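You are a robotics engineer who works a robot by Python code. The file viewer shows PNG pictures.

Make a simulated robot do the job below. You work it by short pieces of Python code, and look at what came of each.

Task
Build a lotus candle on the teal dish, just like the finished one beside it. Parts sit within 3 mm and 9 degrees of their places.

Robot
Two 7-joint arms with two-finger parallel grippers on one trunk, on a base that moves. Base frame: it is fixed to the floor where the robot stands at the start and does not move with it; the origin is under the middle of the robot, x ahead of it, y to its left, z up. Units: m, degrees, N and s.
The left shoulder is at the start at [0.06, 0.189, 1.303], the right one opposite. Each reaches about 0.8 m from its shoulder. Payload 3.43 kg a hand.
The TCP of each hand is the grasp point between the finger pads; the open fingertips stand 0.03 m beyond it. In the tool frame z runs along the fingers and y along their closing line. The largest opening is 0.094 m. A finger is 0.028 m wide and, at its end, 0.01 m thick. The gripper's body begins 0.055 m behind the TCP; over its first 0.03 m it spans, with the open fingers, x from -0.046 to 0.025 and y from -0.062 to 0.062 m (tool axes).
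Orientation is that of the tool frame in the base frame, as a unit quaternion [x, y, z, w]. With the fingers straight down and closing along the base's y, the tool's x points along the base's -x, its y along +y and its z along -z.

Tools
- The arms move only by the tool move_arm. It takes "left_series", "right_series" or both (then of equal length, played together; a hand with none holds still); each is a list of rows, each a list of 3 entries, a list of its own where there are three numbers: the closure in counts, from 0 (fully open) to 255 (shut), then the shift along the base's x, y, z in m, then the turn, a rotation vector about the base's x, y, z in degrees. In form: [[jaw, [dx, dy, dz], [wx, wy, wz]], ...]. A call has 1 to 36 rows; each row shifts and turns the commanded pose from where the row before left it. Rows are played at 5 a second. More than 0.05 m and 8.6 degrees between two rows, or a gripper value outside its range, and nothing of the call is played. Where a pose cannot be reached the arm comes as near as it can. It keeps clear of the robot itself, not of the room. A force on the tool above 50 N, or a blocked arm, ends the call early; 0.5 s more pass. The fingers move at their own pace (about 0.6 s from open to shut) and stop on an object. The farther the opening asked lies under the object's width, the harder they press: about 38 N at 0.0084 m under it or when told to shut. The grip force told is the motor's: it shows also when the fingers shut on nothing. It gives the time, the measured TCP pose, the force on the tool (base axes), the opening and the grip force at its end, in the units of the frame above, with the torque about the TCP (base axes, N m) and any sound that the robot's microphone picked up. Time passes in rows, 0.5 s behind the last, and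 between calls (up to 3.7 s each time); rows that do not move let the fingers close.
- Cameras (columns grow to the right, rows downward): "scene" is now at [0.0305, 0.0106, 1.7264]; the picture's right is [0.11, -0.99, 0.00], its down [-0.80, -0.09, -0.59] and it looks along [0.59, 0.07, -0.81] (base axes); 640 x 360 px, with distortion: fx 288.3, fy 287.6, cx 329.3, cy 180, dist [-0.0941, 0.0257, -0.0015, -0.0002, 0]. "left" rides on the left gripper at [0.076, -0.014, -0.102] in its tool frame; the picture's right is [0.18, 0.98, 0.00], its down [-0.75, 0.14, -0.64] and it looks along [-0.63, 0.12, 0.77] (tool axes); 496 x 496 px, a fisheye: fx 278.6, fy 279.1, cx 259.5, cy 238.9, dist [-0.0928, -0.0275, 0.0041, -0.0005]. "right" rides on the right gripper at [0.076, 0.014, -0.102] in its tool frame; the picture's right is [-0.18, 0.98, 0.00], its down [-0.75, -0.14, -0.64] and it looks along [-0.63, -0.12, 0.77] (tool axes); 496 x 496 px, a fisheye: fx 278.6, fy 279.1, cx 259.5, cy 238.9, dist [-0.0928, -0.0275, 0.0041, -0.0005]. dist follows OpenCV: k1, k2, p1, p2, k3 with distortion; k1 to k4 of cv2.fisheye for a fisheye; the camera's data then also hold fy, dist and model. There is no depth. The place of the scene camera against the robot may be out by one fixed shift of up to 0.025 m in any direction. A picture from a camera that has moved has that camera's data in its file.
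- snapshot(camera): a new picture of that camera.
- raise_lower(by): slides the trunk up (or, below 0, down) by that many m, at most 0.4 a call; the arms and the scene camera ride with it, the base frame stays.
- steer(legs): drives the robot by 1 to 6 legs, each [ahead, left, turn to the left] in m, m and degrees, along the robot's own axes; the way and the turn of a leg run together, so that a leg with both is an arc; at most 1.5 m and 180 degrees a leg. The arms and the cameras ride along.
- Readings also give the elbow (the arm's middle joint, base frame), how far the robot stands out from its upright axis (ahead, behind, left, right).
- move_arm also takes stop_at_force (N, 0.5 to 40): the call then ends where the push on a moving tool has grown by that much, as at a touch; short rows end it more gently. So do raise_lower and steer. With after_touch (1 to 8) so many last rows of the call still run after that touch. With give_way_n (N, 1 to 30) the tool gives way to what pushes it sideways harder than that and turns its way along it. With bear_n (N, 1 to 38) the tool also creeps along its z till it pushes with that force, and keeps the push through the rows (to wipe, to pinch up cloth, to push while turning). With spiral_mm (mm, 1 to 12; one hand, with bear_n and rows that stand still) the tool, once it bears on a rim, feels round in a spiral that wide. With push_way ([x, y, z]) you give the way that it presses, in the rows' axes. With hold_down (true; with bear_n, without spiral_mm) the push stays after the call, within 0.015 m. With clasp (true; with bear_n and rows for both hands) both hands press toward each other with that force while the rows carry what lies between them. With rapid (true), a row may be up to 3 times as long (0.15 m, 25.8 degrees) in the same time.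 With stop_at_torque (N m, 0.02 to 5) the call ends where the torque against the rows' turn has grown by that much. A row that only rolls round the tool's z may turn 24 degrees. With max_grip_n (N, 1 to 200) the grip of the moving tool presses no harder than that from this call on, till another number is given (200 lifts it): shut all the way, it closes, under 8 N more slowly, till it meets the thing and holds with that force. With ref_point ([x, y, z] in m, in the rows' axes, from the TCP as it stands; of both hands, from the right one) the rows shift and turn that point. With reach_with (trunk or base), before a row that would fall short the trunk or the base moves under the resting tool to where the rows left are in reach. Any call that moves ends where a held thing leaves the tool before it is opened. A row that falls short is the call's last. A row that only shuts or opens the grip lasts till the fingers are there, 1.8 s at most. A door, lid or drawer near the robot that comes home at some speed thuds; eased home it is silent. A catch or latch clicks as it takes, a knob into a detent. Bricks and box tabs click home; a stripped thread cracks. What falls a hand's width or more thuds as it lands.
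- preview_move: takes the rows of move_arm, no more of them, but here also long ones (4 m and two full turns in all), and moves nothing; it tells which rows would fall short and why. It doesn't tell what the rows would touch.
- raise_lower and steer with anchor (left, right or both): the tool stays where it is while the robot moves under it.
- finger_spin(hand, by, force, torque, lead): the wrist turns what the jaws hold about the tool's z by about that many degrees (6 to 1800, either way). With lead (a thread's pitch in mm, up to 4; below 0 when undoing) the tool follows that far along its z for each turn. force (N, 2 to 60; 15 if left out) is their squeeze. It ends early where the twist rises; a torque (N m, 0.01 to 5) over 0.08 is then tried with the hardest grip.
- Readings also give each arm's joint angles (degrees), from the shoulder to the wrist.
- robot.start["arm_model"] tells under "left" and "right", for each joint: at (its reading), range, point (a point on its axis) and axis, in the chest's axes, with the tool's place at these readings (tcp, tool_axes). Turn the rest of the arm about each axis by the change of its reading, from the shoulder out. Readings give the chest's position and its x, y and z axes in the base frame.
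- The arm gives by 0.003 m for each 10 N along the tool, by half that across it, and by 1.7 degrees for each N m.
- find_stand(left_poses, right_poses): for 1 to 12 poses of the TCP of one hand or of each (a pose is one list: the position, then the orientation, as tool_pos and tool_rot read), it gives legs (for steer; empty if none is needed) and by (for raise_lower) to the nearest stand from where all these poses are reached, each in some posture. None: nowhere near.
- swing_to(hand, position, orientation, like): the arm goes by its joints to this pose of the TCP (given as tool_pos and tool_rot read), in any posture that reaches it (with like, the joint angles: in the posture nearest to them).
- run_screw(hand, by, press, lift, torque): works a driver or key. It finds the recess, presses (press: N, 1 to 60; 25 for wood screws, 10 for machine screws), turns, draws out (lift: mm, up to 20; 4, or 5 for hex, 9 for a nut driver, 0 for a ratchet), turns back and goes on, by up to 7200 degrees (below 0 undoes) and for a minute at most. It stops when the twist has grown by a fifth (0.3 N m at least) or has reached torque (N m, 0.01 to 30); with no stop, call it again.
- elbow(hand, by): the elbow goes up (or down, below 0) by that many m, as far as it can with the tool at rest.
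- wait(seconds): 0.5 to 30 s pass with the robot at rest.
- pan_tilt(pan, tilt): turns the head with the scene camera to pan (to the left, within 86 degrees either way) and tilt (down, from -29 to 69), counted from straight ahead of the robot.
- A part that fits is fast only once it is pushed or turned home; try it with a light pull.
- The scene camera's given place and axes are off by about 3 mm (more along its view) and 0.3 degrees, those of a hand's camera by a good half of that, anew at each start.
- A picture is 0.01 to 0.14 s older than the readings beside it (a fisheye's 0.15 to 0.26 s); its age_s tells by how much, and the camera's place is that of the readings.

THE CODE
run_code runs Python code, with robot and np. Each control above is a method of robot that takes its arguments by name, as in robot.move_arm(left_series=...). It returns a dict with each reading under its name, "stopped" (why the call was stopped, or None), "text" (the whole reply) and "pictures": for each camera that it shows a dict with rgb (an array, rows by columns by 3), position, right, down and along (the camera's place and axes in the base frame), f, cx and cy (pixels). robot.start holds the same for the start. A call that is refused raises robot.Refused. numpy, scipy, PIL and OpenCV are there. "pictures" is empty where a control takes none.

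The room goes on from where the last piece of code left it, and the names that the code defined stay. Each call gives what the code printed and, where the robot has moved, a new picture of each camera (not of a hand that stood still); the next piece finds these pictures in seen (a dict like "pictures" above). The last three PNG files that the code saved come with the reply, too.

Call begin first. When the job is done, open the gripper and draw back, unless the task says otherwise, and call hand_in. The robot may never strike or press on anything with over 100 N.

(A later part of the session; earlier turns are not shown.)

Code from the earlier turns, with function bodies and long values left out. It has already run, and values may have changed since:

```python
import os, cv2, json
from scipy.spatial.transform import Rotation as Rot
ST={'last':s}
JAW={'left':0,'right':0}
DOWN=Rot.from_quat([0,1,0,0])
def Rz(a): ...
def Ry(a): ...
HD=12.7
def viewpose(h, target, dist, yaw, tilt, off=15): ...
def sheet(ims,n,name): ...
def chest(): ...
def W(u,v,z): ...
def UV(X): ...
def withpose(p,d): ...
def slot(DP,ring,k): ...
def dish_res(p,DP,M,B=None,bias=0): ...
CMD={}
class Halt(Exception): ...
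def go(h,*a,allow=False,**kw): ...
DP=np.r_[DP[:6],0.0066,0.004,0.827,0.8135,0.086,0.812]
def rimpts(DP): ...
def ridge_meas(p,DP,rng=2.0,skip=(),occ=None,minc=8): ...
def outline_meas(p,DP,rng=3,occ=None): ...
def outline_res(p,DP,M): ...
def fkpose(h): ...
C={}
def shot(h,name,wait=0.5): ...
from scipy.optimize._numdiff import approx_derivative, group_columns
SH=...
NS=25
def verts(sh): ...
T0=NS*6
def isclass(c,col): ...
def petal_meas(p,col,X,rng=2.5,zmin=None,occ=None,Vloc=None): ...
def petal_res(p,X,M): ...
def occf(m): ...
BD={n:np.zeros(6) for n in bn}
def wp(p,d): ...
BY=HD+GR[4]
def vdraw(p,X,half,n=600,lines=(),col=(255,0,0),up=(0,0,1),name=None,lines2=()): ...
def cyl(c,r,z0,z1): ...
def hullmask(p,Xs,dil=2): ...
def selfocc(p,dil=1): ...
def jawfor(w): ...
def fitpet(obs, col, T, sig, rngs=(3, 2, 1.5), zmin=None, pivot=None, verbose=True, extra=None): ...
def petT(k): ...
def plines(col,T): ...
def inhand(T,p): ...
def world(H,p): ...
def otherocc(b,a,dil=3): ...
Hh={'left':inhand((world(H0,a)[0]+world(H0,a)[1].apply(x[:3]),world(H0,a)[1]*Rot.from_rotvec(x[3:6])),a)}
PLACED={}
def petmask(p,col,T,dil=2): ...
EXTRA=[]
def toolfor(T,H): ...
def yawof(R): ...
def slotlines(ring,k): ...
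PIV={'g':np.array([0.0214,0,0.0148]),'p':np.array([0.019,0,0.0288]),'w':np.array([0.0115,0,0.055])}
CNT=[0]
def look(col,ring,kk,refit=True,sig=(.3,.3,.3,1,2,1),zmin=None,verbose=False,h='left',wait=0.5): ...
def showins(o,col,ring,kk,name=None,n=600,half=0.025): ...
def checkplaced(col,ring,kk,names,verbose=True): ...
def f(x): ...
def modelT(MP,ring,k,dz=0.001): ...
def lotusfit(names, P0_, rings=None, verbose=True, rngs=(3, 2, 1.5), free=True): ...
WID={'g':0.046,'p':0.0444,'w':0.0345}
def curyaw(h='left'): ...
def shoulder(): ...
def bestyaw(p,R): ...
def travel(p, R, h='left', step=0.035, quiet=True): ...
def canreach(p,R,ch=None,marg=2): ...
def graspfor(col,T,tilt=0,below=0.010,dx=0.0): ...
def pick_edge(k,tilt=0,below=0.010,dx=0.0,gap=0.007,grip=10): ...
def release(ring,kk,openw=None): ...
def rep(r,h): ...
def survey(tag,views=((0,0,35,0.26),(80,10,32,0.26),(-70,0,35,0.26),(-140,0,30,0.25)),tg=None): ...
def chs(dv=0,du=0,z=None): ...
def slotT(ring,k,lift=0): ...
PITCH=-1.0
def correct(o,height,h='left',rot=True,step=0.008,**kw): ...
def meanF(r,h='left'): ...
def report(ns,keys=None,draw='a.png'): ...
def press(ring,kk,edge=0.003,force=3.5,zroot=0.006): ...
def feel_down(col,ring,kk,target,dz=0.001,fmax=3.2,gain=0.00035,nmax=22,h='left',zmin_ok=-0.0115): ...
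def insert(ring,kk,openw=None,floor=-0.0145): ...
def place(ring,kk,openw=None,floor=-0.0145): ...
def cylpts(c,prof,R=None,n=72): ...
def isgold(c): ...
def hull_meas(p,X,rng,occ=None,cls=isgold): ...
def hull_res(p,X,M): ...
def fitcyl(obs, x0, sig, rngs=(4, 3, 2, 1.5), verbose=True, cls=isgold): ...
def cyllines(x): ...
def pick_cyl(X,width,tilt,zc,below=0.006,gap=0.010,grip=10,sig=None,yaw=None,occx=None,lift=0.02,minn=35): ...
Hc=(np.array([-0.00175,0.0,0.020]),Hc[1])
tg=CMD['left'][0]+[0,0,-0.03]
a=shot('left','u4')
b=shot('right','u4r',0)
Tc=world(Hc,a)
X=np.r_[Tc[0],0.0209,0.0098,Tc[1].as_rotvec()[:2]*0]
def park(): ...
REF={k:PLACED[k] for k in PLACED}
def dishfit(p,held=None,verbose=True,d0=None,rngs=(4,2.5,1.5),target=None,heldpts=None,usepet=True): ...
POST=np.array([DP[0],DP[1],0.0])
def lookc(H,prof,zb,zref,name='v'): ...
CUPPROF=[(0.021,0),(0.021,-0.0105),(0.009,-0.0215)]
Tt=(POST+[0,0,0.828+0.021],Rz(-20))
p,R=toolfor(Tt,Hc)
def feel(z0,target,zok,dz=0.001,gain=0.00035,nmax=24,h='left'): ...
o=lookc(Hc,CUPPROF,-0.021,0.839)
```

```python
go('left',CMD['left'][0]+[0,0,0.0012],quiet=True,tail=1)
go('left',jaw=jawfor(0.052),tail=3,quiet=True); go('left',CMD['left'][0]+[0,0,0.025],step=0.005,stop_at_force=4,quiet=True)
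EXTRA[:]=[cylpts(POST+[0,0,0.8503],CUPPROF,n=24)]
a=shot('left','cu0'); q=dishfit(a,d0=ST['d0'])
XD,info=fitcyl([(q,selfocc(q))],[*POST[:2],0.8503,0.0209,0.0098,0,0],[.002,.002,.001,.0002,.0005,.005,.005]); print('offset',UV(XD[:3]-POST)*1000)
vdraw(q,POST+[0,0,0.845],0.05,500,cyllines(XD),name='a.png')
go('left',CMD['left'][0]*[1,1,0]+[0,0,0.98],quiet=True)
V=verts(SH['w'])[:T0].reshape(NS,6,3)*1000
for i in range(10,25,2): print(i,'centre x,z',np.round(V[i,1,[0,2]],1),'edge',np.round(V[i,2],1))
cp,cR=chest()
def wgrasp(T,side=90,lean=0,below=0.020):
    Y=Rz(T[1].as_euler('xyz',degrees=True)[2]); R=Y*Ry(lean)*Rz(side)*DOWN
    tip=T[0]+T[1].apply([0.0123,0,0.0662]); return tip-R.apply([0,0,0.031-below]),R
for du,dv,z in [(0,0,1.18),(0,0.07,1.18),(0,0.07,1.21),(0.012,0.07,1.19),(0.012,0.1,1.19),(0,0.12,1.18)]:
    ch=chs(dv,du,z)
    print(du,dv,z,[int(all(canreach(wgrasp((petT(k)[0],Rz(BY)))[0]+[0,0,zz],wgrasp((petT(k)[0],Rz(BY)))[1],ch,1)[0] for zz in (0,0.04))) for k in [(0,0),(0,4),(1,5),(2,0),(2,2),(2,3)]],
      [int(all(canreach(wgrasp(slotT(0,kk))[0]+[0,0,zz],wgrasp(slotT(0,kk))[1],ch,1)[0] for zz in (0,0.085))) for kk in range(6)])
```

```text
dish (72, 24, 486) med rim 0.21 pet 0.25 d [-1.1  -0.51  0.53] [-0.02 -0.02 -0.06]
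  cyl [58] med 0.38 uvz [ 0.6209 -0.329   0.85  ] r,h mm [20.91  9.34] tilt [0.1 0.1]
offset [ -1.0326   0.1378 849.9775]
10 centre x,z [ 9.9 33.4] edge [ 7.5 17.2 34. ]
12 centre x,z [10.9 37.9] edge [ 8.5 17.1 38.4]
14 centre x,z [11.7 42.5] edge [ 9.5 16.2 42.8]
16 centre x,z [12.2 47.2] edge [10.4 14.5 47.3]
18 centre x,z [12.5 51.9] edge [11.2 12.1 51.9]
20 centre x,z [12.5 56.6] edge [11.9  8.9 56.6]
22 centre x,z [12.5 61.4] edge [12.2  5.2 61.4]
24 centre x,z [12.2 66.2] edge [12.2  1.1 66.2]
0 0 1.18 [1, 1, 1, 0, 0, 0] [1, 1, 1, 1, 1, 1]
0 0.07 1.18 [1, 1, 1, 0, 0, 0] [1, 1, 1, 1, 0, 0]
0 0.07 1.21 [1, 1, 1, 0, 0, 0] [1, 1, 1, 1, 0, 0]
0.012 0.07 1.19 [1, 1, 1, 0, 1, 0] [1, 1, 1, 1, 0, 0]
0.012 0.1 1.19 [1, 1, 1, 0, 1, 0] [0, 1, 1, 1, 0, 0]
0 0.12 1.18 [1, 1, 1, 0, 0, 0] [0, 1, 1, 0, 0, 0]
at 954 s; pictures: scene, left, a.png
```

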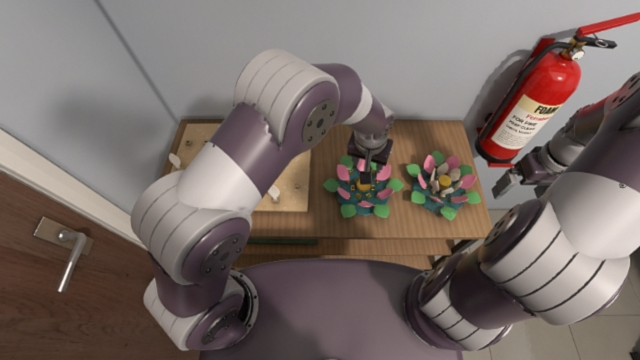

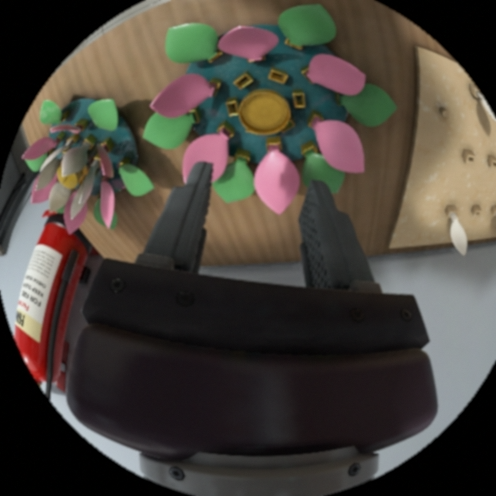

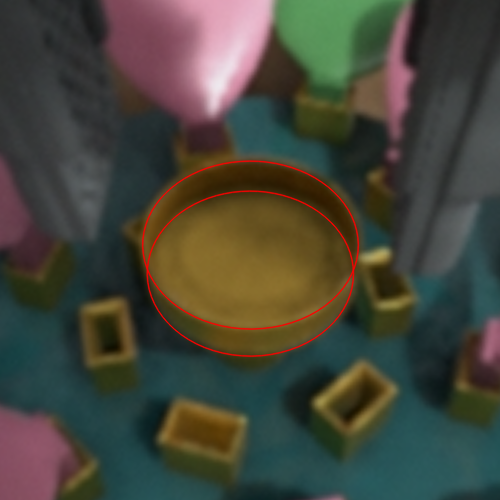

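```python
PIV['w']=np.array([0.008,0,0.0362]); WID['w']=0.0335
ST['ztr']=0.985
for k in [(2,3),(2,2),(2,0)]:
    print(k,[(tilt,all(canreach(graspfor('w',(petT(k)[0],Rz(BY)),tilt,0.008)[0]+[0,0,z],graspfor('w',(petT(k)[0],Rz(BY)),tilt,0.008)[1])[0] for z in (0,0.10))) for tilt in (5,8,10,12)])
im=pick_edge((2,3),tilt=12,below=0.008,gap=0.008); im.save('a.png')
```

```text
(2, 3) [(5, False), (8, True), (10, True), (12, True)]
(2, 2) [(5, False), (8, True), (10, True), (12, True)]
(2, 0) [(5, True), (8, True), (10, True), (12, True)]
  fit [95] med 0.13 d mm [ 0.35 -0.18  0.8 ] deg [-0.1 -0.1  0.2] sd [0.21 0.15 0.31] [0.2 0.3 0.5]
  to go (tool axes, mm) [ 3.33 -0.28 13.01] [75] 0.11
  to go (tool axes, mm) [-0.08  0.27  1.25] [45] 0.15
  grip 0.0331 6.3 [-0.06, -0.19, -0.09]
  fit [42] med 0.21 d mm [ 0.01 -0.35  0.1 ] deg [-0.3  0.7 -1. ] sd [0.3  0.16 0.36] [0.4 0.4 1. ]
  widest point in tool [-0.24 -0.06 24.16] tab bottom [18.61  0.09 71.91] turn [-0.1 12.5 -1.1]
at 968 s; pictures: scene, left, a.png
```

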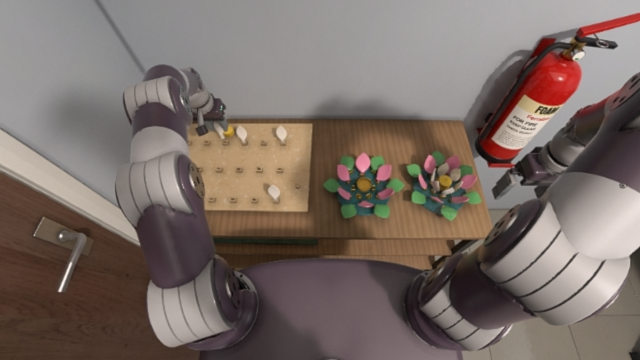

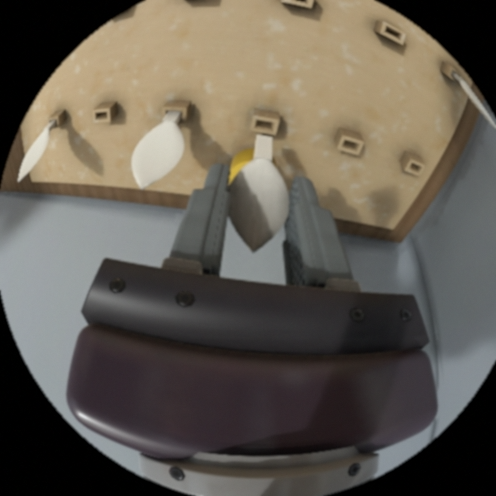

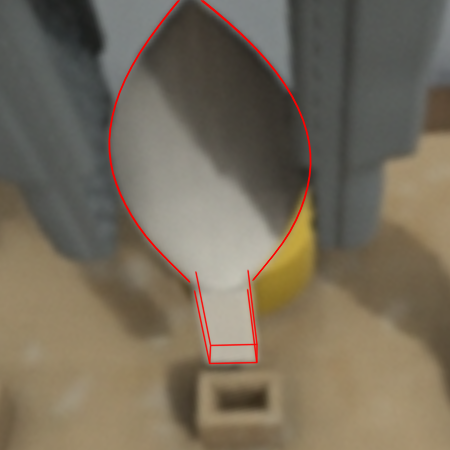

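```python
_isclass=isclass
def isclass(c,col):
    if col!='w': return _isclass(c,col)
    r,g,b=c[...,0],c[...,1],c[...,2]
    return (b>0.78*r)&(r>0.99*b)&(r<1.22*g)&(g<1.04*r)&(r>55)
def look(col,ring,kk,refit=True,sig=(.3,.3,.3,1,2,1),zmin=None,verbose=False,h='left',wait=0.5):
    CNT[0]+=1; a=shot(h,'i%d'%CNT[0],wait); info=None; S=slotT(ring,kk)
    q=dishfit(a,(col,Hh[h]),verbose=verbose,d0=ST.get('d0'),target=S[0],rngs=(3,2,1.5)); ST['d0']=q['d']*[1,1,1,0,0,0]; H=Hh[h]
    if refit:
        occ=selfocc(a)
        if col=='w':
            occ=occ|hullmask(q,EXTRA,1)
            for k2,(c2,T2) in PLACED.items():
                if c2=='w': occ=occ|petmask(q,c2,T2,1)
        T,info=fitpet([(a,occ)],col,world(Hh[h],a),sig,pivot=ST.get('piv',PIV[col]),zmin=zmin,verbose=verbose); H=inhand(T,a)
    T=world(H,q); tb=T[0]+T[1].apply([0,0,SH[col][16]/1000]); e=S[1].inv().apply(tb-S[0]); rv=(S[1].inv()*T[1]).as_rotvec(degrees=True)
    print('  tab',np.round(e*1000,2),'tilt',np.round(rv,1),'| dish',q['nfit'],'%.2f'%q['med'],np.round(UV(q['d'][:3])*1000,1),'| pet',(info['n'],round(info['med'],2),np.round(np.degrees(info['x'][3:]),1)) if info else '')
    return dict(q=q,H=H,T=T,e=e,rv=rv,S=S,tb=tb,info=info)
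def showins(o,col,ring,kk,name=None,n=600,half=0.025):
    return vdraw(o['q'],slotT(ring,kk,0.005 if col!='w' else 0.02)[0],half if col!='w' else 0.04,n,plines(col,o['T']),lines2=slotlines(ring,kk),up=slot(DP,ring,kk)[1] if col!='w' else (0,0,1),name=name)
sheet(place(0,5,openw=0.041),3,'a.png')
```

```text
tab [ 0.08  0.11 29.46] tilt [-0.5 -0.6 -0.5] | dish (79, 26, 533) 0.12 [ 0.9 -0.  -0.7] | pet ([44], 0.27, array([-0.1,  0.2, -0.5]))
  tab [ 0.18  0.25 29.37] tilt [-0.3 -0.8  0. ] | dish (79, 26, 534) 0.12 [ 0.9 -0.  -0.7] | pet 
  tab [ 0.11 -0.4   8.72] tilt [-0.1 -1.1  0. ] | dish (68, 25, 436) 0.12 [ 0.1 -0.  -0.5] | pet 
  tab [ 0.01 -0.39  3.72] tilt [-0. -1.  0.] | dish (71, 27, 445) 0.13 [ 0.5 -0.5 -0.5] | pet 
  tab [ 0.44  0.13 -5.32] tilt [-0.1 -1.1  0. ] | dish (68, 28, 404) 0.12 [ 0.2  0.6 -0.7] | pet 
    -6.9:(-0.0 -0.1 0.1) -8.0:(0.2 -0.1 0.1) -8.8:(-0.3 -0.2 -0.2) -9.8:(-0.2 0.4 -0.3) -10.6:(0.2 -0.1 -0.2) -12.4:(-0.0 -0.7 -0.2) -12.8:(0.5 -0.2 -0.0) -13.4:(0.3 -0.2 2.2)
  tab [  0.57  -0.13 -13.37] tilt [-0.3 -1.7 -0. ] | dish (63, 26, 376) 0.14 [ 0.5  0.3 -0.8] | pet ([21], 0.33, array([-0.3, -0.5, -0. ]))
  placed w 0 5 offset mm [ 0.03 -0.15  2.05] tilt [-0.5  0.5  0.4] [54, 84] 0.09
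at 993 s; pictures: scene, left, a.png
```

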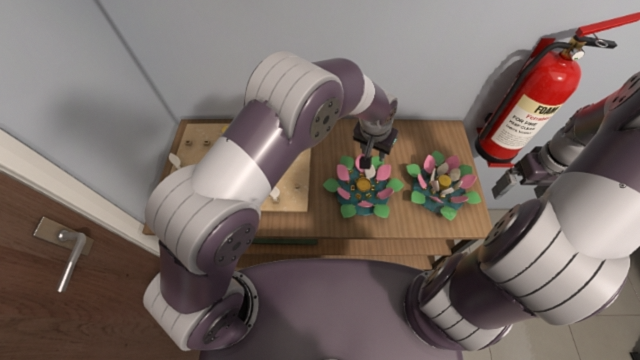

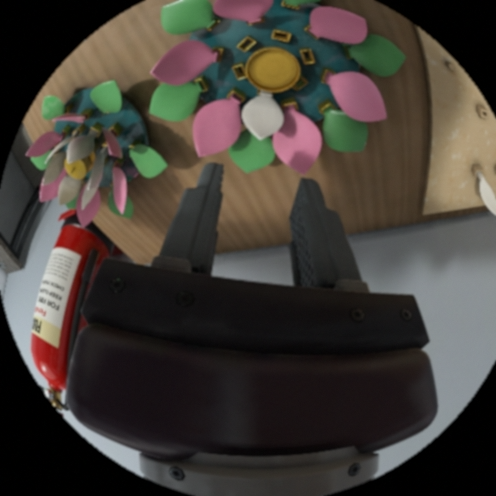

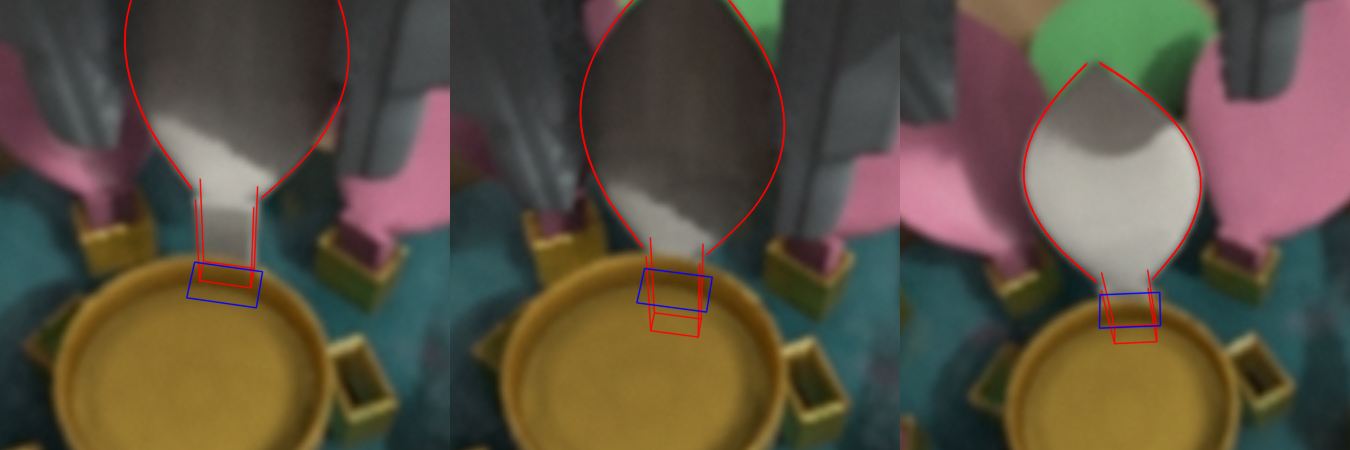

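```python
JAW['left']=jawfor(0.06)
travel(W(0.80,0.133,0.985),Rz(BY)*Ry(-15)*DOWN); go('left',W(0.835,0.133,0.93),quiet=True); a=shot('left','cn0')
go('left',W(0.78,0.15,0.93),Rz(BY-10)*Ry(-25)*DOWN,quiet=True); b=shot('left','cn1')
go('left',W(0.835,0.133,0.93),Rz(BY)*Ry(-15)*DOWN,quiet=True)
obs=[(a,selfocc(a)),(b,selfocc(b))]
XK,info=fitcyl(obs,[*W(0.848,0.134,0.830),0.0192,0.019,0,0],[.005,.005,.003,.002,.003,.001,.001],rngs=(7,5,3,2,1.5))
obs2=obs+[(wp(C[n],BD[n]),None) for n in ['h0','B1','g6']]
sheet([vdraw(q,XK[:3]-[0,0,0.008],0.035,400,cyllines(XK)) for q,o in obs2],3,'a.png')
```

```text
cyl [79, 83] med 0.28 uvz [0.8502 0.1272 0.8294] r,h mm [19.05 17.89] tilt [ 0. -0.]
at 1001 s; pictures: scene, left, a.png
```

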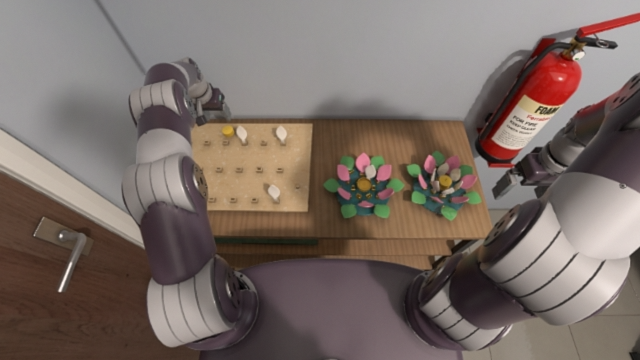

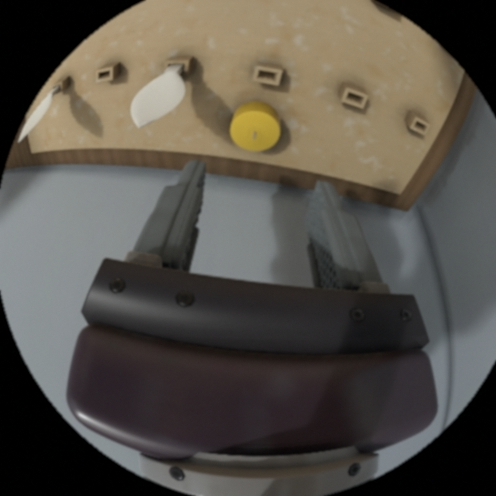

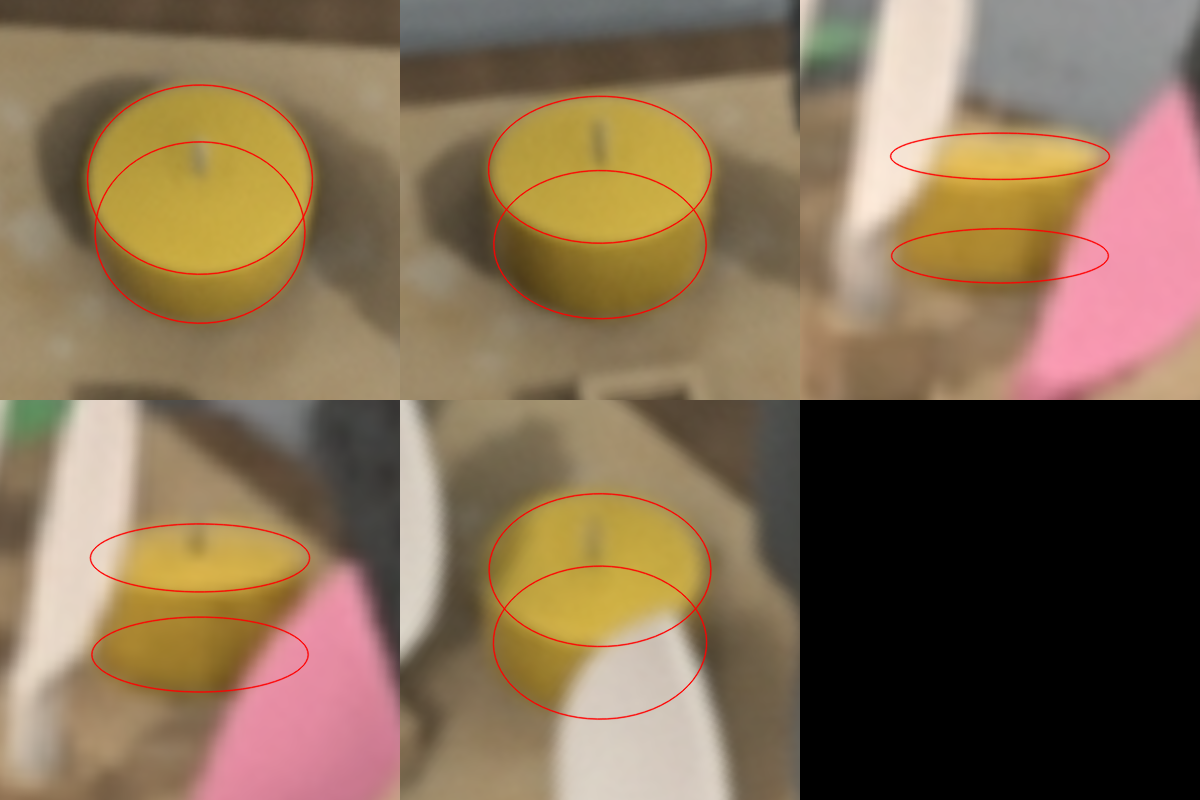

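```python
gR=Rz(BY+25)*Ry(-13)*DOWN; gp=XK[:3]+[0,0,-0.0045]-gR.apply([0,0,0.031-0.0045]); print(canreach(gp,gR),canreach(gp+[0,0,0.1],gR))
Hk,Y=pick_cyl(XK,0.038,13,0.0045,below=0.0045,gap=0.010,grip=10,yaw=BY+25,lift=0.012)
a=shot('left','k2'); Tk=world(Hk,a)
Xh,info=fitcyl([(a,selfocc(a))],[*Tk[0],*Y[3:5],0,0],[.001,.001,.0003,.0002,.0003,.01,.01]); print('in tool',a['fR'].inv().apply(Xh[:3]-a['fp'])*1000)
vdraw(a,Xh[:3],0.04,500,cyllines(Xh),name='a.png')
```

```text
(np.True_, array([15, 85,  1, 36, -3, 45, 11])) (np.True_, array([15, 69,  4, 44, -3, 50, 11]))
  to go [ 3.17 -0.8  15.43] {'n': 90, 'med': np.float64(0.21040354928872562)}
  to go [ 0.59 -0.24  0.26] {'n': 83, 'med': np.float64(0.22150626297862253)}
  grip 0.0369 7.3 [0.05, -0.04, 0.02] top centre in tool [-0.3825 -0.2333 22.3763]
  cyl [42] med 0.11 uvz [0.8504 0.1269 0.8566] r,h mm [19.01 18.26] tilt [ 0.2 -0.3]
in tool [-0.9141 -0.2629 22.3076]
at 1012 s; pictures: scene, left, a.png
```

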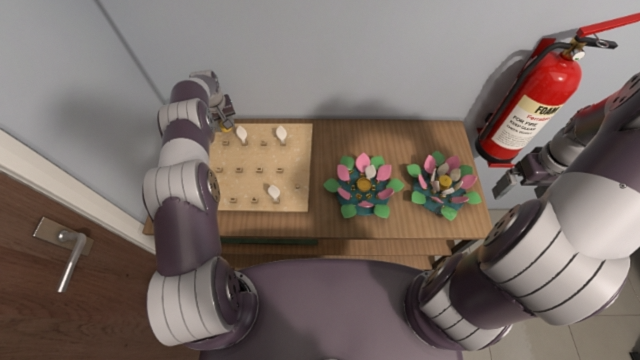

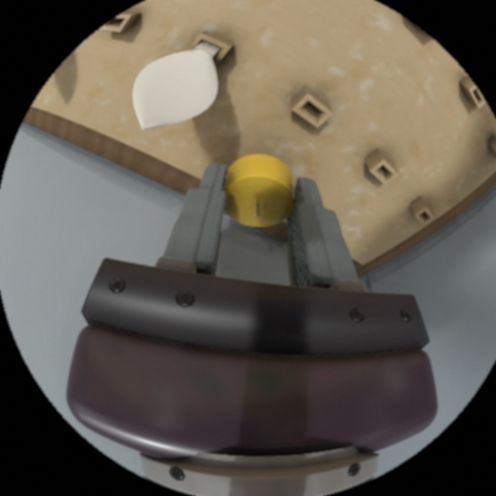

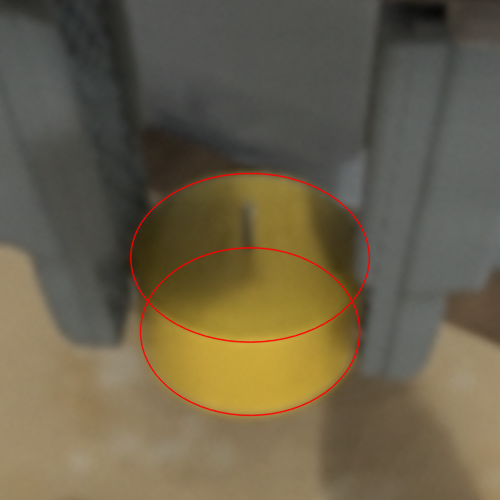

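```python
Hk=(np.array([-0.0007,-0.0001,0.0223]),Hk[1]); CANPROF=[(0.0192,0),(0.0192,-0.018)]
go('left',CMD['left'][0]*[1,1,0]+[0,0,0.975],quiet=True)
R=Rz(slot(DP,0,5)[3])*Ry(-13)*DOWN; p=POST+[0,0,0.863]-R.apply(Hk[0]); print(canreach(p,R),canreach(p+[0,0,0.1],R))
travel([p[0],p[1],0.985],R); go('left',p+[0,0,0.065],R,step=0.015); ST['d0']=None
def cupsee(o):
    q=o['q']; occ=selfocc(q)|hullmask(q,[o['T'][0]+o['T'][1].apply(cylpts(np.zeros(3),CANPROF,n=24))],3)
    X,info=fitcyl([(q,occ)],[*POST[:2],0.8503,0.0209,0.0098,0,0],[.002,.002,.0003,.0005,.0005,.003,.003],rngs=(3,2,1.5)); print('  cup offset',UV(X[:3]-POST)[:2]*1000); return X
o=lookc(Hk,CANPROF,-0.018,0.8503); X=cupsee(o); ims=[vdraw(o['q'],POST+[0,0,0.86],0.05,600,cyllines(X)+cyllines(np.r_[o['T'][0],0.019,0.018,0,0]))]
go('left',CMD['left'][0]-o['e']+[0,0,0.035],step=0.008,quiet=True); o=lookc(Hk,CANPROF,-0.018,0.8503); X=cupsee(o)
ims.append(vdraw(o['q'],POST+[0,0,0.86],0.05,600,cyllines(X)+cyllines(np.r_[o['T'][0],0.019,0.018,0,0]))); sheet(ims,2,'a.png')
```

```text
(np.True_, array([-39,  41,  31,  83,  -9,  13,  17])) (np.True_, array([-39,  29,  25,  90,  -5,  24,  13]))
left t 1018.5 uvz [ 0.6142 -0.3266  0.9498] F [0.1, 0.2, -0.2] w 0.0369 gf 6.4 q [-39  31  32  85  -6  20  14]   
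  bottom u/v/height mm [-1.87 -0.62 61.98] lean [ 0.1 -0.2] | dish (88, 25, 631) 0.12 [0.2 0.3 0.6] F [0.12, -0.15, -0.08]
  cyl [47] med 0.21 uvz [ 0.6207 -0.3291  0.8503] r,h mm [20.44  9.41] tilt [0. 0.]
  cup offset [-1.157   0.0781]
  bottom u/v/height mm [ 0.3   0.71 35.67] lean [ 0.1 -0.1] | dish (85, 25, 605) 0.14 [-0.1 -0.7 -0.8] F [-0.01, 0.01, -0.05]
  cyl [39] med 0.19 uvz [ 0.6209 -0.3289  0.8503] r,h mm [20.57  9.79] tilt [ 0. -0.]
  cup offset [-1.0168  0.2277]
at 1021 s; pictures: scene, left, a.png
```

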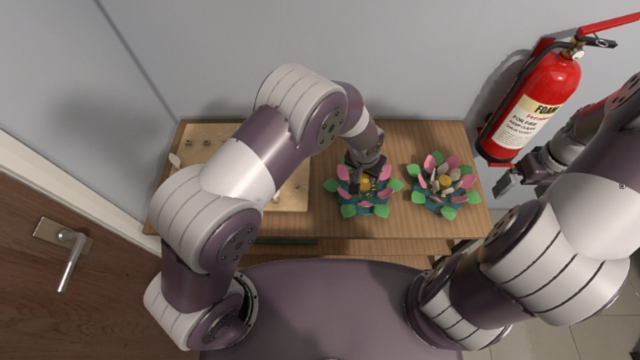

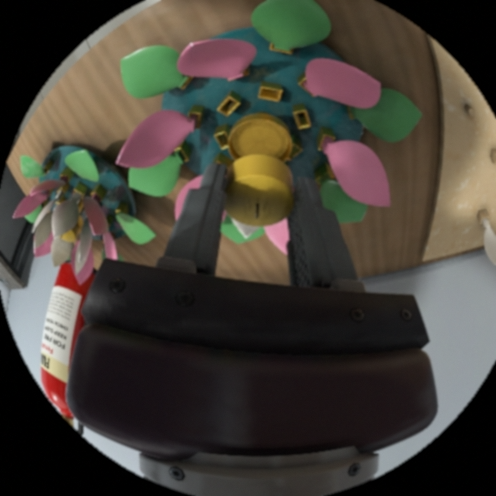

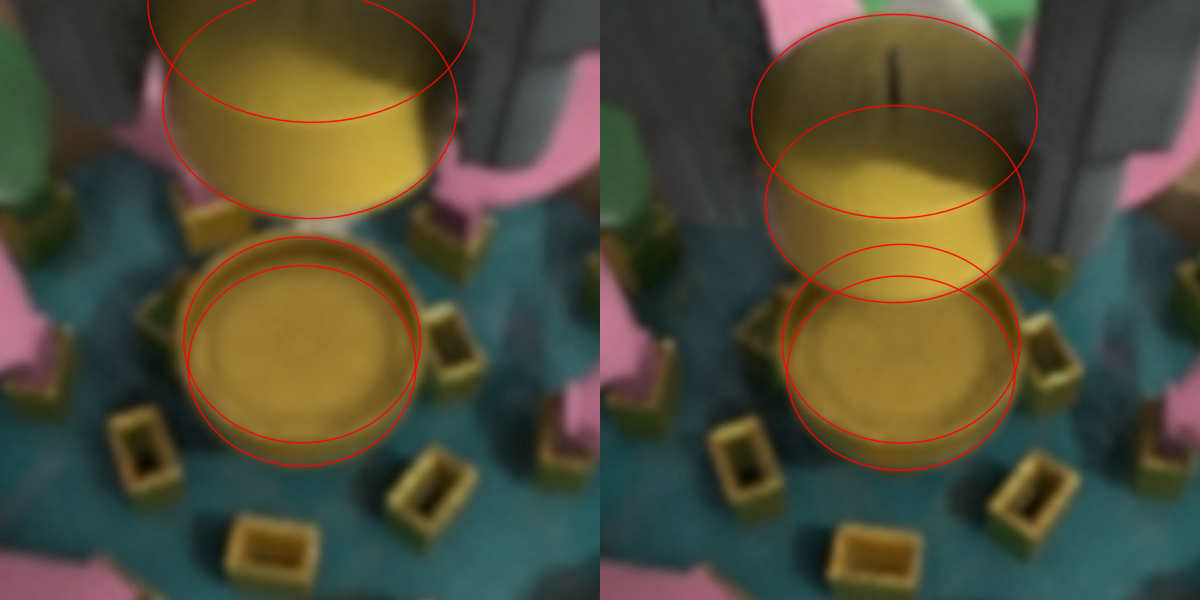

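```python
go('left',CMD['left'][0]-o['e']+[0,0,0.010],step=0.006,quiet=True,stop_at_force=3); o=lookc(Hk,CANPROF,-0.018,0.8503)
for i in range(4):
    go('left',CMD['left'][0]-o['e']+[0,0,0.003],step=0.004,quiet=True,stop_at_force=3); o=lookc(Hk,CANPROF,-0.018,0.8503)
    if np.abs(o['e'][:2]).max()<0.0004: break
ims=[vdraw(o['q'],POST+[0,0,0.855],0.04,600,cyllines(np.r_[o['T'][0],0.019,0.018,0,0]))]
z,F=feel(o['e'][2],-0.008,-0.004,nmax=16)
o=lookc(Hk,CANPROF,-0.018,0.8503)
ims.append(vdraw(o['q'],POST+[0,0,0.855],0.04,600)); sheet(ims,2,'a.png')
```

```text
bottom u/v/height mm [ 0.76  0.54 10.62] lean [ 0.1 -0.1] | dish (74, 23, 511) 0.17 [-0.7  0.2 -1.8] F [0.13, 0.06, -0.29]
  bottom u/v/height mm [-0.6  -0.12  2.2 ] lean [ 0.1 -0.1] | dish (67, 21, 465) 0.11 [-0.7 -0.8 -1.1] F [-0.11, -0.22, 0.0]
  bottom u/v/height mm [ 0.38 -0.04  3.33] lean [ 0.1 -0.1] | dish (71, 22, 493) 0.12 [-0.2 -0.2 -1.1] F [-0.07, -0.04, -0.31]
    2.3:(-0.1 -0.4 -0.1) 1.6:(-0.2 -0.0 -0.2) 0.6:(0.3 0.0 -0.1) -0.4:(-0.3 0.1 -0.7) -0.6:(0.1 -0.1 -0.2) -2.8:(0.1 0.2 -0.2) -3.7:(-0.2 -0.0 0.0) -4.1:(-0.2 -0.0 0.0) -5.4:(0.1 0.2 -0.3) -6.0:(0.2 0.1 1.1) -5.9:(0.3 -0.4 2.5) -5.4:(-0.0 0.3 4.8)
  bottom u/v/height mm [ 0.11  0.07 -6.35] lean [-0. -0.] | dish (62, 19, 438) 0.11 [-1.1  0.2 -2. ] F [-0.23, 0.18, 4.93]
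at 1037 s; pictures: scene, left, a.png
```

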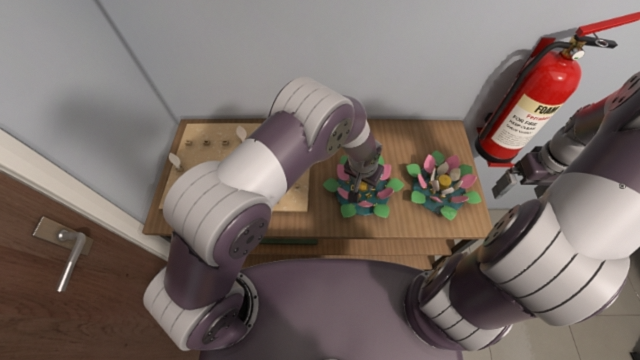

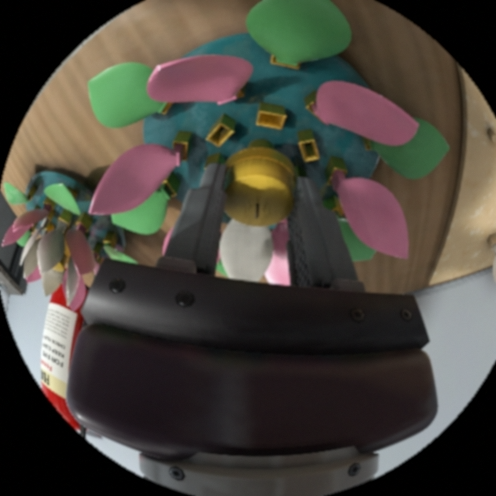

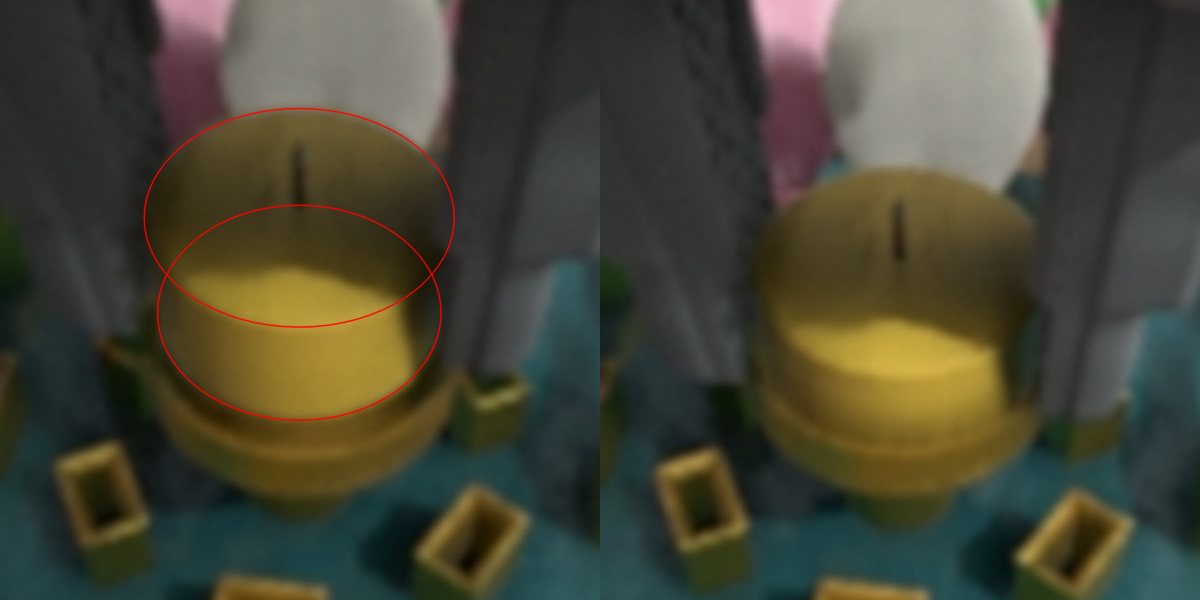

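```python
go('left',CMD['left'][0]+[0,0,0.0012],quiet=True,tail=1)
go('left',jaw=jawfor(0.047),tail=3,quiet=True); go('left',CMD['left'][0]+[0,0,0.035],step=0.005,stop_at_force=4,quiet=True)
EXTRA[:]=[cylpts(POST+[0,0,0.8503],[(0.022,0),(0.021,-0.0105),(0.0192,0.0125),(0.009,-0.0215)],n=24)]
go('left',CMD['left'][0]*[1,1,0]+[0,0,0.985],quiet=True)
ims=[]
for k,kk in (((2,2),1),((2,0),3)):
    print(k,kk); ims+=[pick_edge(k,tilt=10,below=0.008,gap=0.008)]+place(0,kk,openw=0.041)
sheet([i.resize((330,330)) for i in ims],4,'a.png')
```

```text
(2, 2) 1
  fit [94] med 0.11 d mm [ 0.57 -0.92  0.19] deg [-0.  -0.2  0.1] sd [0.21 0.16 0.32] [0.2 0.3 0.5]
  to go (tool axes, mm) [ 2.51  0.4  13.81] [67] 0.11
  to go (tool axes, mm) [-0.91 -0.55 -0.03] [45] 0.14
  to go (tool axes, mm) [-0.23 -0.33  0.68] [44] 0.12
  grip 0.0324 9.3 [-0.11, -0.04, 0.02]
  fit [38] med 0.23 d mm [-0.01  0.05  0.13] deg [ 0.3  0.1 -0.9] sd [0.31 0.18 0.37] [0.4 0.4 1. ]
  widest point in tool [-0.26 -0.01 23.54] tab bottom [16.53  0.38 72.06] turn [ 0.1 10.1 -1.5]
  tab [-1.26  1.73 30.18] tilt [ 0.  -0.6 -0.1] | dish (73, 19, 543) 0.11 [0.1 0.6 0.5] | pet ([42], 0.38, array([ 0.3,  0.4, -0.3]))
Traceback (most recent call last):
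  File "code83", line 7, in <module>
    print(k,kk); ims+=[pick_edge(k,tilt=10,below=0.008,gap=0.008)]+place(0,kk,openw=0.041)
                                                                   ~~~~~^^^^^^^^^^^^^^^^^^
  File "code68", line 12, in place
    if o['info']['med']>0.35 or np.degrees(np.abs(o['info']['x'][3:]).max())>3.5: raise Halt('part may have moved in the hand')
                                                                                  ^^^^^^^^^^^^^^^^^^^^^^^^^^^^^^^^^^^^^^^^^^^^^
Halt: part may have moved in the hand
at 1064 s; pictures: scene, left
```

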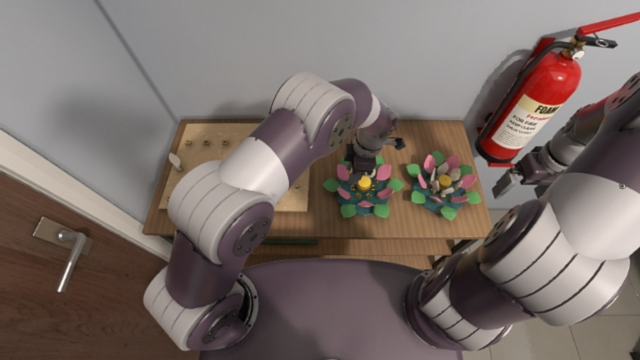

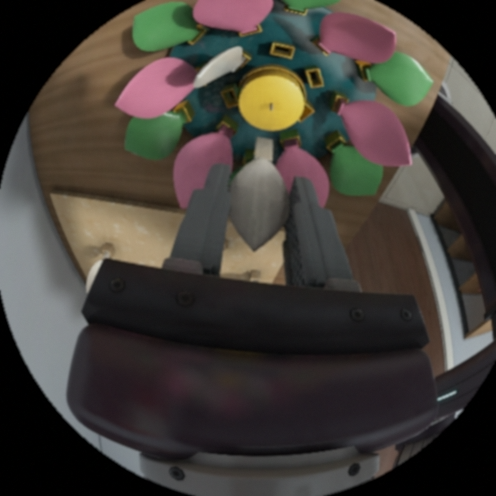

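```python
def place(ring,kk,openw=None,floor=-0.0145):
    col=ST['held']; h='left'; S=slotT(ring,kk,0.002); ims=[]
    p,R=toolfor((S[0],S[1]*Ry(PITCH)),Hh[h])
    for z in (0,0.05):
        ok,q=canreach(p+[0,0,z],R,marg=1)
        if not ok: raise Halt('slot not in reach %s'%q)
    zt=ST.get('ztr',0.965)
    go(h,[*CMD[h][0][:2],max(zt,CMD[h][0][2])],quiet=True); travel([p[0],p[1],zt],R); go(h,p+[0,0,0.045],R,quiet=True,step=0.015)
    ST['d0']=None
    a=shot(h,'i0'); q=dishfit(a,(col,Hh[h]),rngs=(5,4,2.5,1.5),verbose=False); ST['d0']=q['d']*[1,1,1,0,0,0]
    o=look(col,ring,kk,sig=(.2,.2,.15,.7,1.5,.7))
    if o['info']['med']>0.55 or np.degrees(np.abs(o['info']['x'][3:]).max())>2.5: raise Halt('part may have moved in the hand')
    return lower(ring,kk,openw,floor)
def lower(ring,kk,openw=None,floor=-0.0145):
    col=ST['held']
    o=look(col,ring,kk,refit=False,wait=0); correct(o,0.009,stop_at_force=4)
    o=look(col,ring,kk,refit=False); correct(o,0.003,stop_at_force=4)
    return insert(ring,kk,openw,floor)
ims=lower(0,1,0.041)
ims+=[pick_edge((2,0),tilt=8,below=0.008,gap=0.008)]+place(0,3,openw=0.041)
sheet([i.resize((330,330)) for i in ims],4,'a.png')
```

```text
tab [-0.65  1.37 30.21] tilt [-0.3 -1.1  0.2] | dish (72, 19, 539) 0.10 [0.1 0.6 0.5] | pet 
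  tab [-0.51 -0.49  9.36] tilt [-0.2 -1.1  0.2] | dish (67, 19, 487) 0.12 [ 0.1 -0.1  0.3] | pet 
  tab [0.62 0.22 3.19] tilt [-0.3 -1.   0.2] | dish (60, 18, 423) 0.13 [-0.7  0.2  0.3] | pet 
left t 1069.8 uvz [ 0.6207 -0.2941  0.8948] F [0.4, 0.2, -0.9] w 0.0324 gf 9.5 q [-39  46  30  67 -13  44 140] STOP stopped in row 8 (left hand): the force on the tool changed by as much  
  tab [ 0.18  0.05 -5.05] tilt [-0.5 -1.2  0.2] | dish (58, 17, 411) 0.13 [-0.1  0.   0.3] | pet 
    -5.6:(-0.0 -0.7 0.1) -6.8:(-0.2 -0.1 0.1) -7.7:(0.0 -0.6 -0.1) -8.8:(-0.3 -0.4 0.5) -10.1:(-0.0 -0.7 0.5) -10.9:(-0.6 -0.5 0.1) -11.4:(0.0 -0.4 -0.1) -12.5:(-0.1 -0.3 -0.0) -13.5:(1.1 -0.7 1.0) -13.5:(0.7 -0.7 2.3)
  tab [  0.69   0.58 -13.67] tilt [-0.  -1.8  0.3] | dish (55, 17, 385) 0.14 [-0.3  0.2  0.1] | pet ([9], 0.19, array([ 0.4, -0.7,  0.1]))
  placed w 0 1 offset mm [0.22 0.22 1.33] tilt [ 0.2  0.8 -0.1] [89, 92] 0.15
  fit [88] med 0.12 d mm [ 0.15 -0.13 -0.97] deg [-0.1 -0.6 -0.1] sd [0.2  0.16 0.33] [0.2 0.3 0.5]
  to go (tool axes, mm) [ 1.76  0.56 14.64] [62] 0.11
  to go (tool axes, mm) [0.6  0.38 0.44] [50] 0.15
  grip 0.0327 10.2 [0.04, 0.46, 0.1]
  fit [40] med 0.20 d mm [ 0.33 -0.17  0.11] deg [-0.2  0.1 -0.7] sd [0.29 0.16 0.36] [0.4 0.4 0.9]
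  widest point in tool [ 0.42  0.08 23.27] tab bottom [14.99 -0.2  72.5 ] turn [-0.5  7.5 -0.9]
  tab [ 0.02 -0.09 33.54] tilt [-0.2  0.1  0.5] | dish (69, 14, 551) 0.15 [-0.3 -0.2  0.2] | pet ([21], 0.32, array([-0.5,  1. ,  0.4]))
  tab [ 0.94  0.27 33.4 ] tilt [ 0.3 -0.8  0.1] | dish (69, 14, 550) 0.14 [-0.3 -0.2  0.2] | pet 
  tab [0.28 0.24 8.81] tilt [ 0.3 -0.9  0.1] | dish (63, 13, 503) 0.14 [0.2 0.3 0. ] | pet 
  tab [-0.41  0.3   2.64] tilt [ 0.3 -0.8  0.1] | dish (59, 11, 481) 0.14 [-0.   0.1  0. ] | pet 
  tab [-0.41  0.34  2.7 ] tilt [ 0.3 -0.8  0.1] | dish (59, 11, 489) 0.15 [0.  0.  0.1] | pet 
  tab [ 0.48 -0.27  2.84] tilt [ 0.3 -0.8  0.1] | dish (55, 11, 444) 0.10 [-0.   0.3 -0.1] | pet 
  tab [-0.49  0.03 -4.35] tilt [ 0.3 -0.9  0. ] | dish (52, 11, 411) 0.15 [ 0.6 -0.   1.2] | pet 
    -5.2:(0.1 0.2 0.2) -5.8:(-0.2 0.3 -0.0) -7.1:(0.1 0.3 0.1) -7.9:(0.1 0.4 -0.2) -9.4:(0.1 0.5 0.4) -10.3:(0.1 0.7 -0.3) -11.5:(-0.3 0.7 -0.1) -12.7:(-0.7 -0.1 0.0) -12.4:(0.8 -0.3 1.8) -12.4:(0.9 -0.7 4.7)
  tab [ -0.09   0.25 -13.68] tilt [ 0.3 -0.9  0.1] | dish (49, 10, 391) 0.11 [ 0.4 -0.8  0.6] | pet ([0], 9, array([0., 0., 0.]))
  placed w 0 3 offset mm [-0.04  0.17 -0.22] tilt [-0.6  2.8 -0.2] [8, 44] 0.12
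at 1127 s; pictures: scene, left, a.png
```

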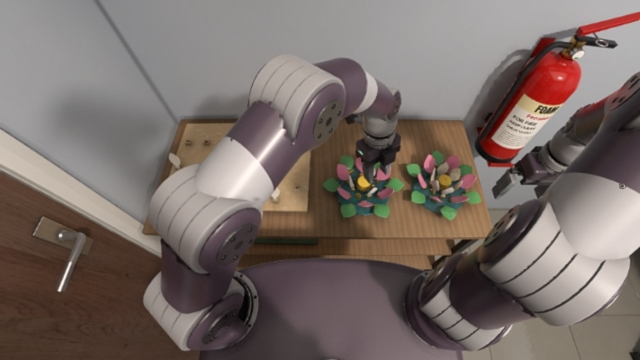

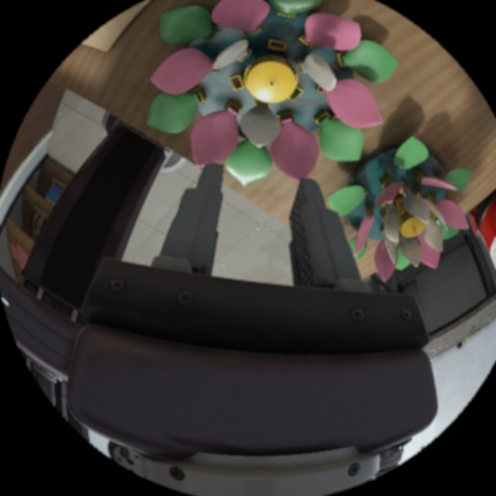

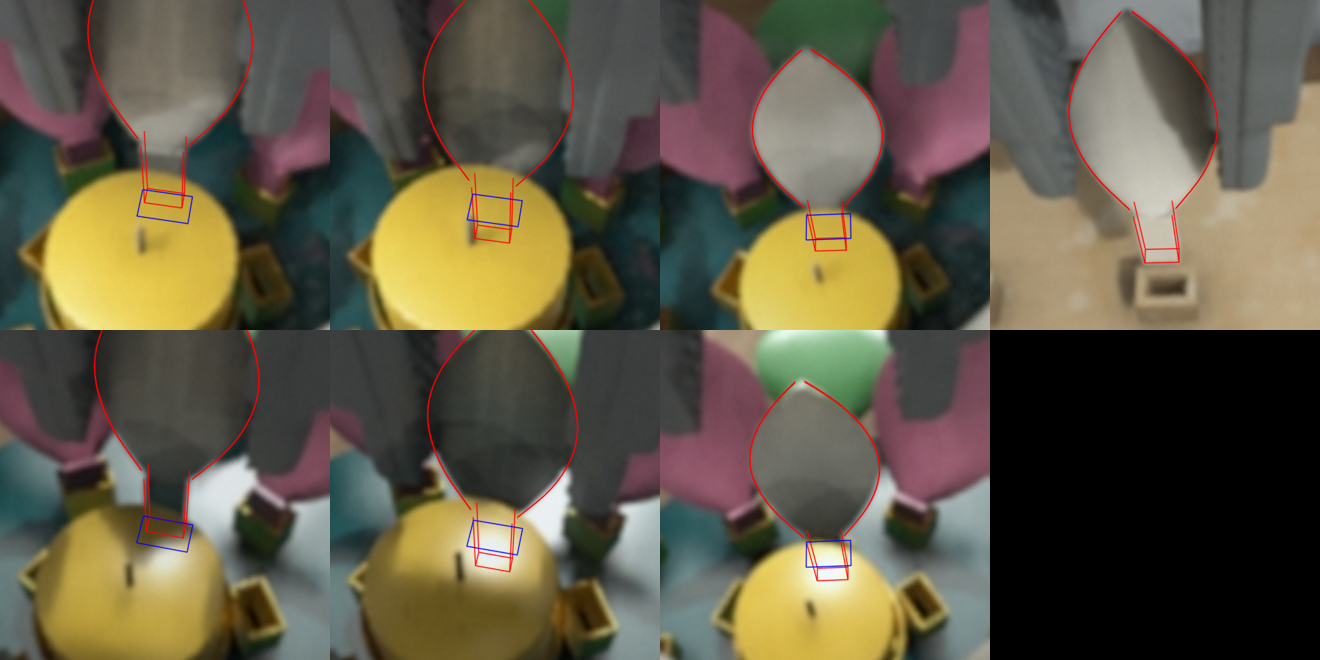

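```python
PINCH=np.array([0.0119,0,0.0512])   # where the fingertips end, in the petal's frame
def wgrasp(T,lean=2):
    Y=Rz(T[1].as_euler('xyz',degrees=True)[2]); R=Y*Ry(lean)*Rz(90)*DOWN
    return T[0]+T[1].apply(PINCH)-R.apply([0,0,0.031]),R
def face_approach(k):
    h='left'; col='w'; T=(petT(k)[0],Rz(BY)); gp,gR=wgrasp(T)
    for z in (0,0.07):
        ok,q=canreach(gp+[0,0,z],gR)
        if not ok: raise Halt('not in reach %s'%q)
    # a look from the front first gives the sideways place
    fR=Rz(BY)*Ry(-8)*DOWN; JAW[h]=jawfor(0.06); fpos=T[0]+W(0.0,0,0.125)
    travel([fpos[0],fpos[1],0.985],fR); go(h,fpos,fR,quiet=True); a0=shot(h,'w0')
    T1,info=fitpet([(a0,selfocc(a0))],col,T,[2.5,2.5,0.4,0.5,0.5,0.8],rngs=(5,3,2,1.5),zmin=0.004)
    if info['n'][0]<45 or info['med']>0.35: raise Halt('poor fit')
    gp,gR=wgrasp((T1[0],Rz(BY))); JAW[h]=jawfor(0.03)
    travel(gp+[0,0,0.04],gR); a=shot(h,'w1')
    T2,info=fitpet([(a,selfocc(a))],col,T1,[1.5,0.7,0.4,0.3,0.7,0.5],rngs=(4,3,2,1.5),zmin=0.002)
    gp,_=wgrasp((T2[0],Rz(BY)))
    go(h,CMD[h][0]+gp-a['fp'],step=0.008,stop_at_force=3,quiet=True)
    for it in range(3):
        a=shot(h,'w2'); T2,info=fitpet([(a,selfocc(a))],col,T2,[1.5,0.5,0.3,0.3,0.5,0.5],rngs=(3,2,1.5),zmin=0.002)
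        gp,_=wgrasp((T2[0],Rz(BY))); e=gp-a['fp']; et=gR.inv().apply(e)*1000; print('  to go',np.round(et,2))
        if abs(et[1])<0.45 and abs(et[0])<1.5 and abs(et[2])<1.2: break
        go(h,CMD[h][0]+e,step=0.004,stop_at_force=3,quiet=True)
    return a,T2
a,T2=face_approach((0,0)); H0=inhand(T2,a)
FB=[a['fp']+a['fR'].apply(np.array([[-.014,sy*a['w']/2,-0.02],[-.014,sy*a['w']/2,.031],[.014,sy*a['w']/2,.031],[.014,sy*a['w']/2,-0.02]])) for sy in (-1,1)]
sheet([vdraw(a,T2[0]+W(0.005,0,0.03),0.05,650,plines('w',T2),lines2=FB),vdraw(a,T2[0]+W(0.005,0,0.03),0.05,650)],2,'a.png')
```

```text
fit [95] med 0.09 d mm [ 0.97  0.83 -0.33] deg [ 0.3 -0.6  0. ] sd [0.21 0.19 0.32] [0.2 0.3 0.5]
  fit [30] med 0.13 d mm [ 0.   -0.43 -0.09] deg [-0.  -1.  -0.5] sd [0.18 0.36 0.39] [0.3 0.3 0.4]
  fit [20] med 0.39 d mm [0.43 0.44 0.03] deg [-0.  -1.1 -0. ] sd [0.2  0.38 0.29] [0.3 0.3 0.5]
  to go [-0.06 -0.16  0.81]
at 1139 s; pictures: scene, left, a.png
```

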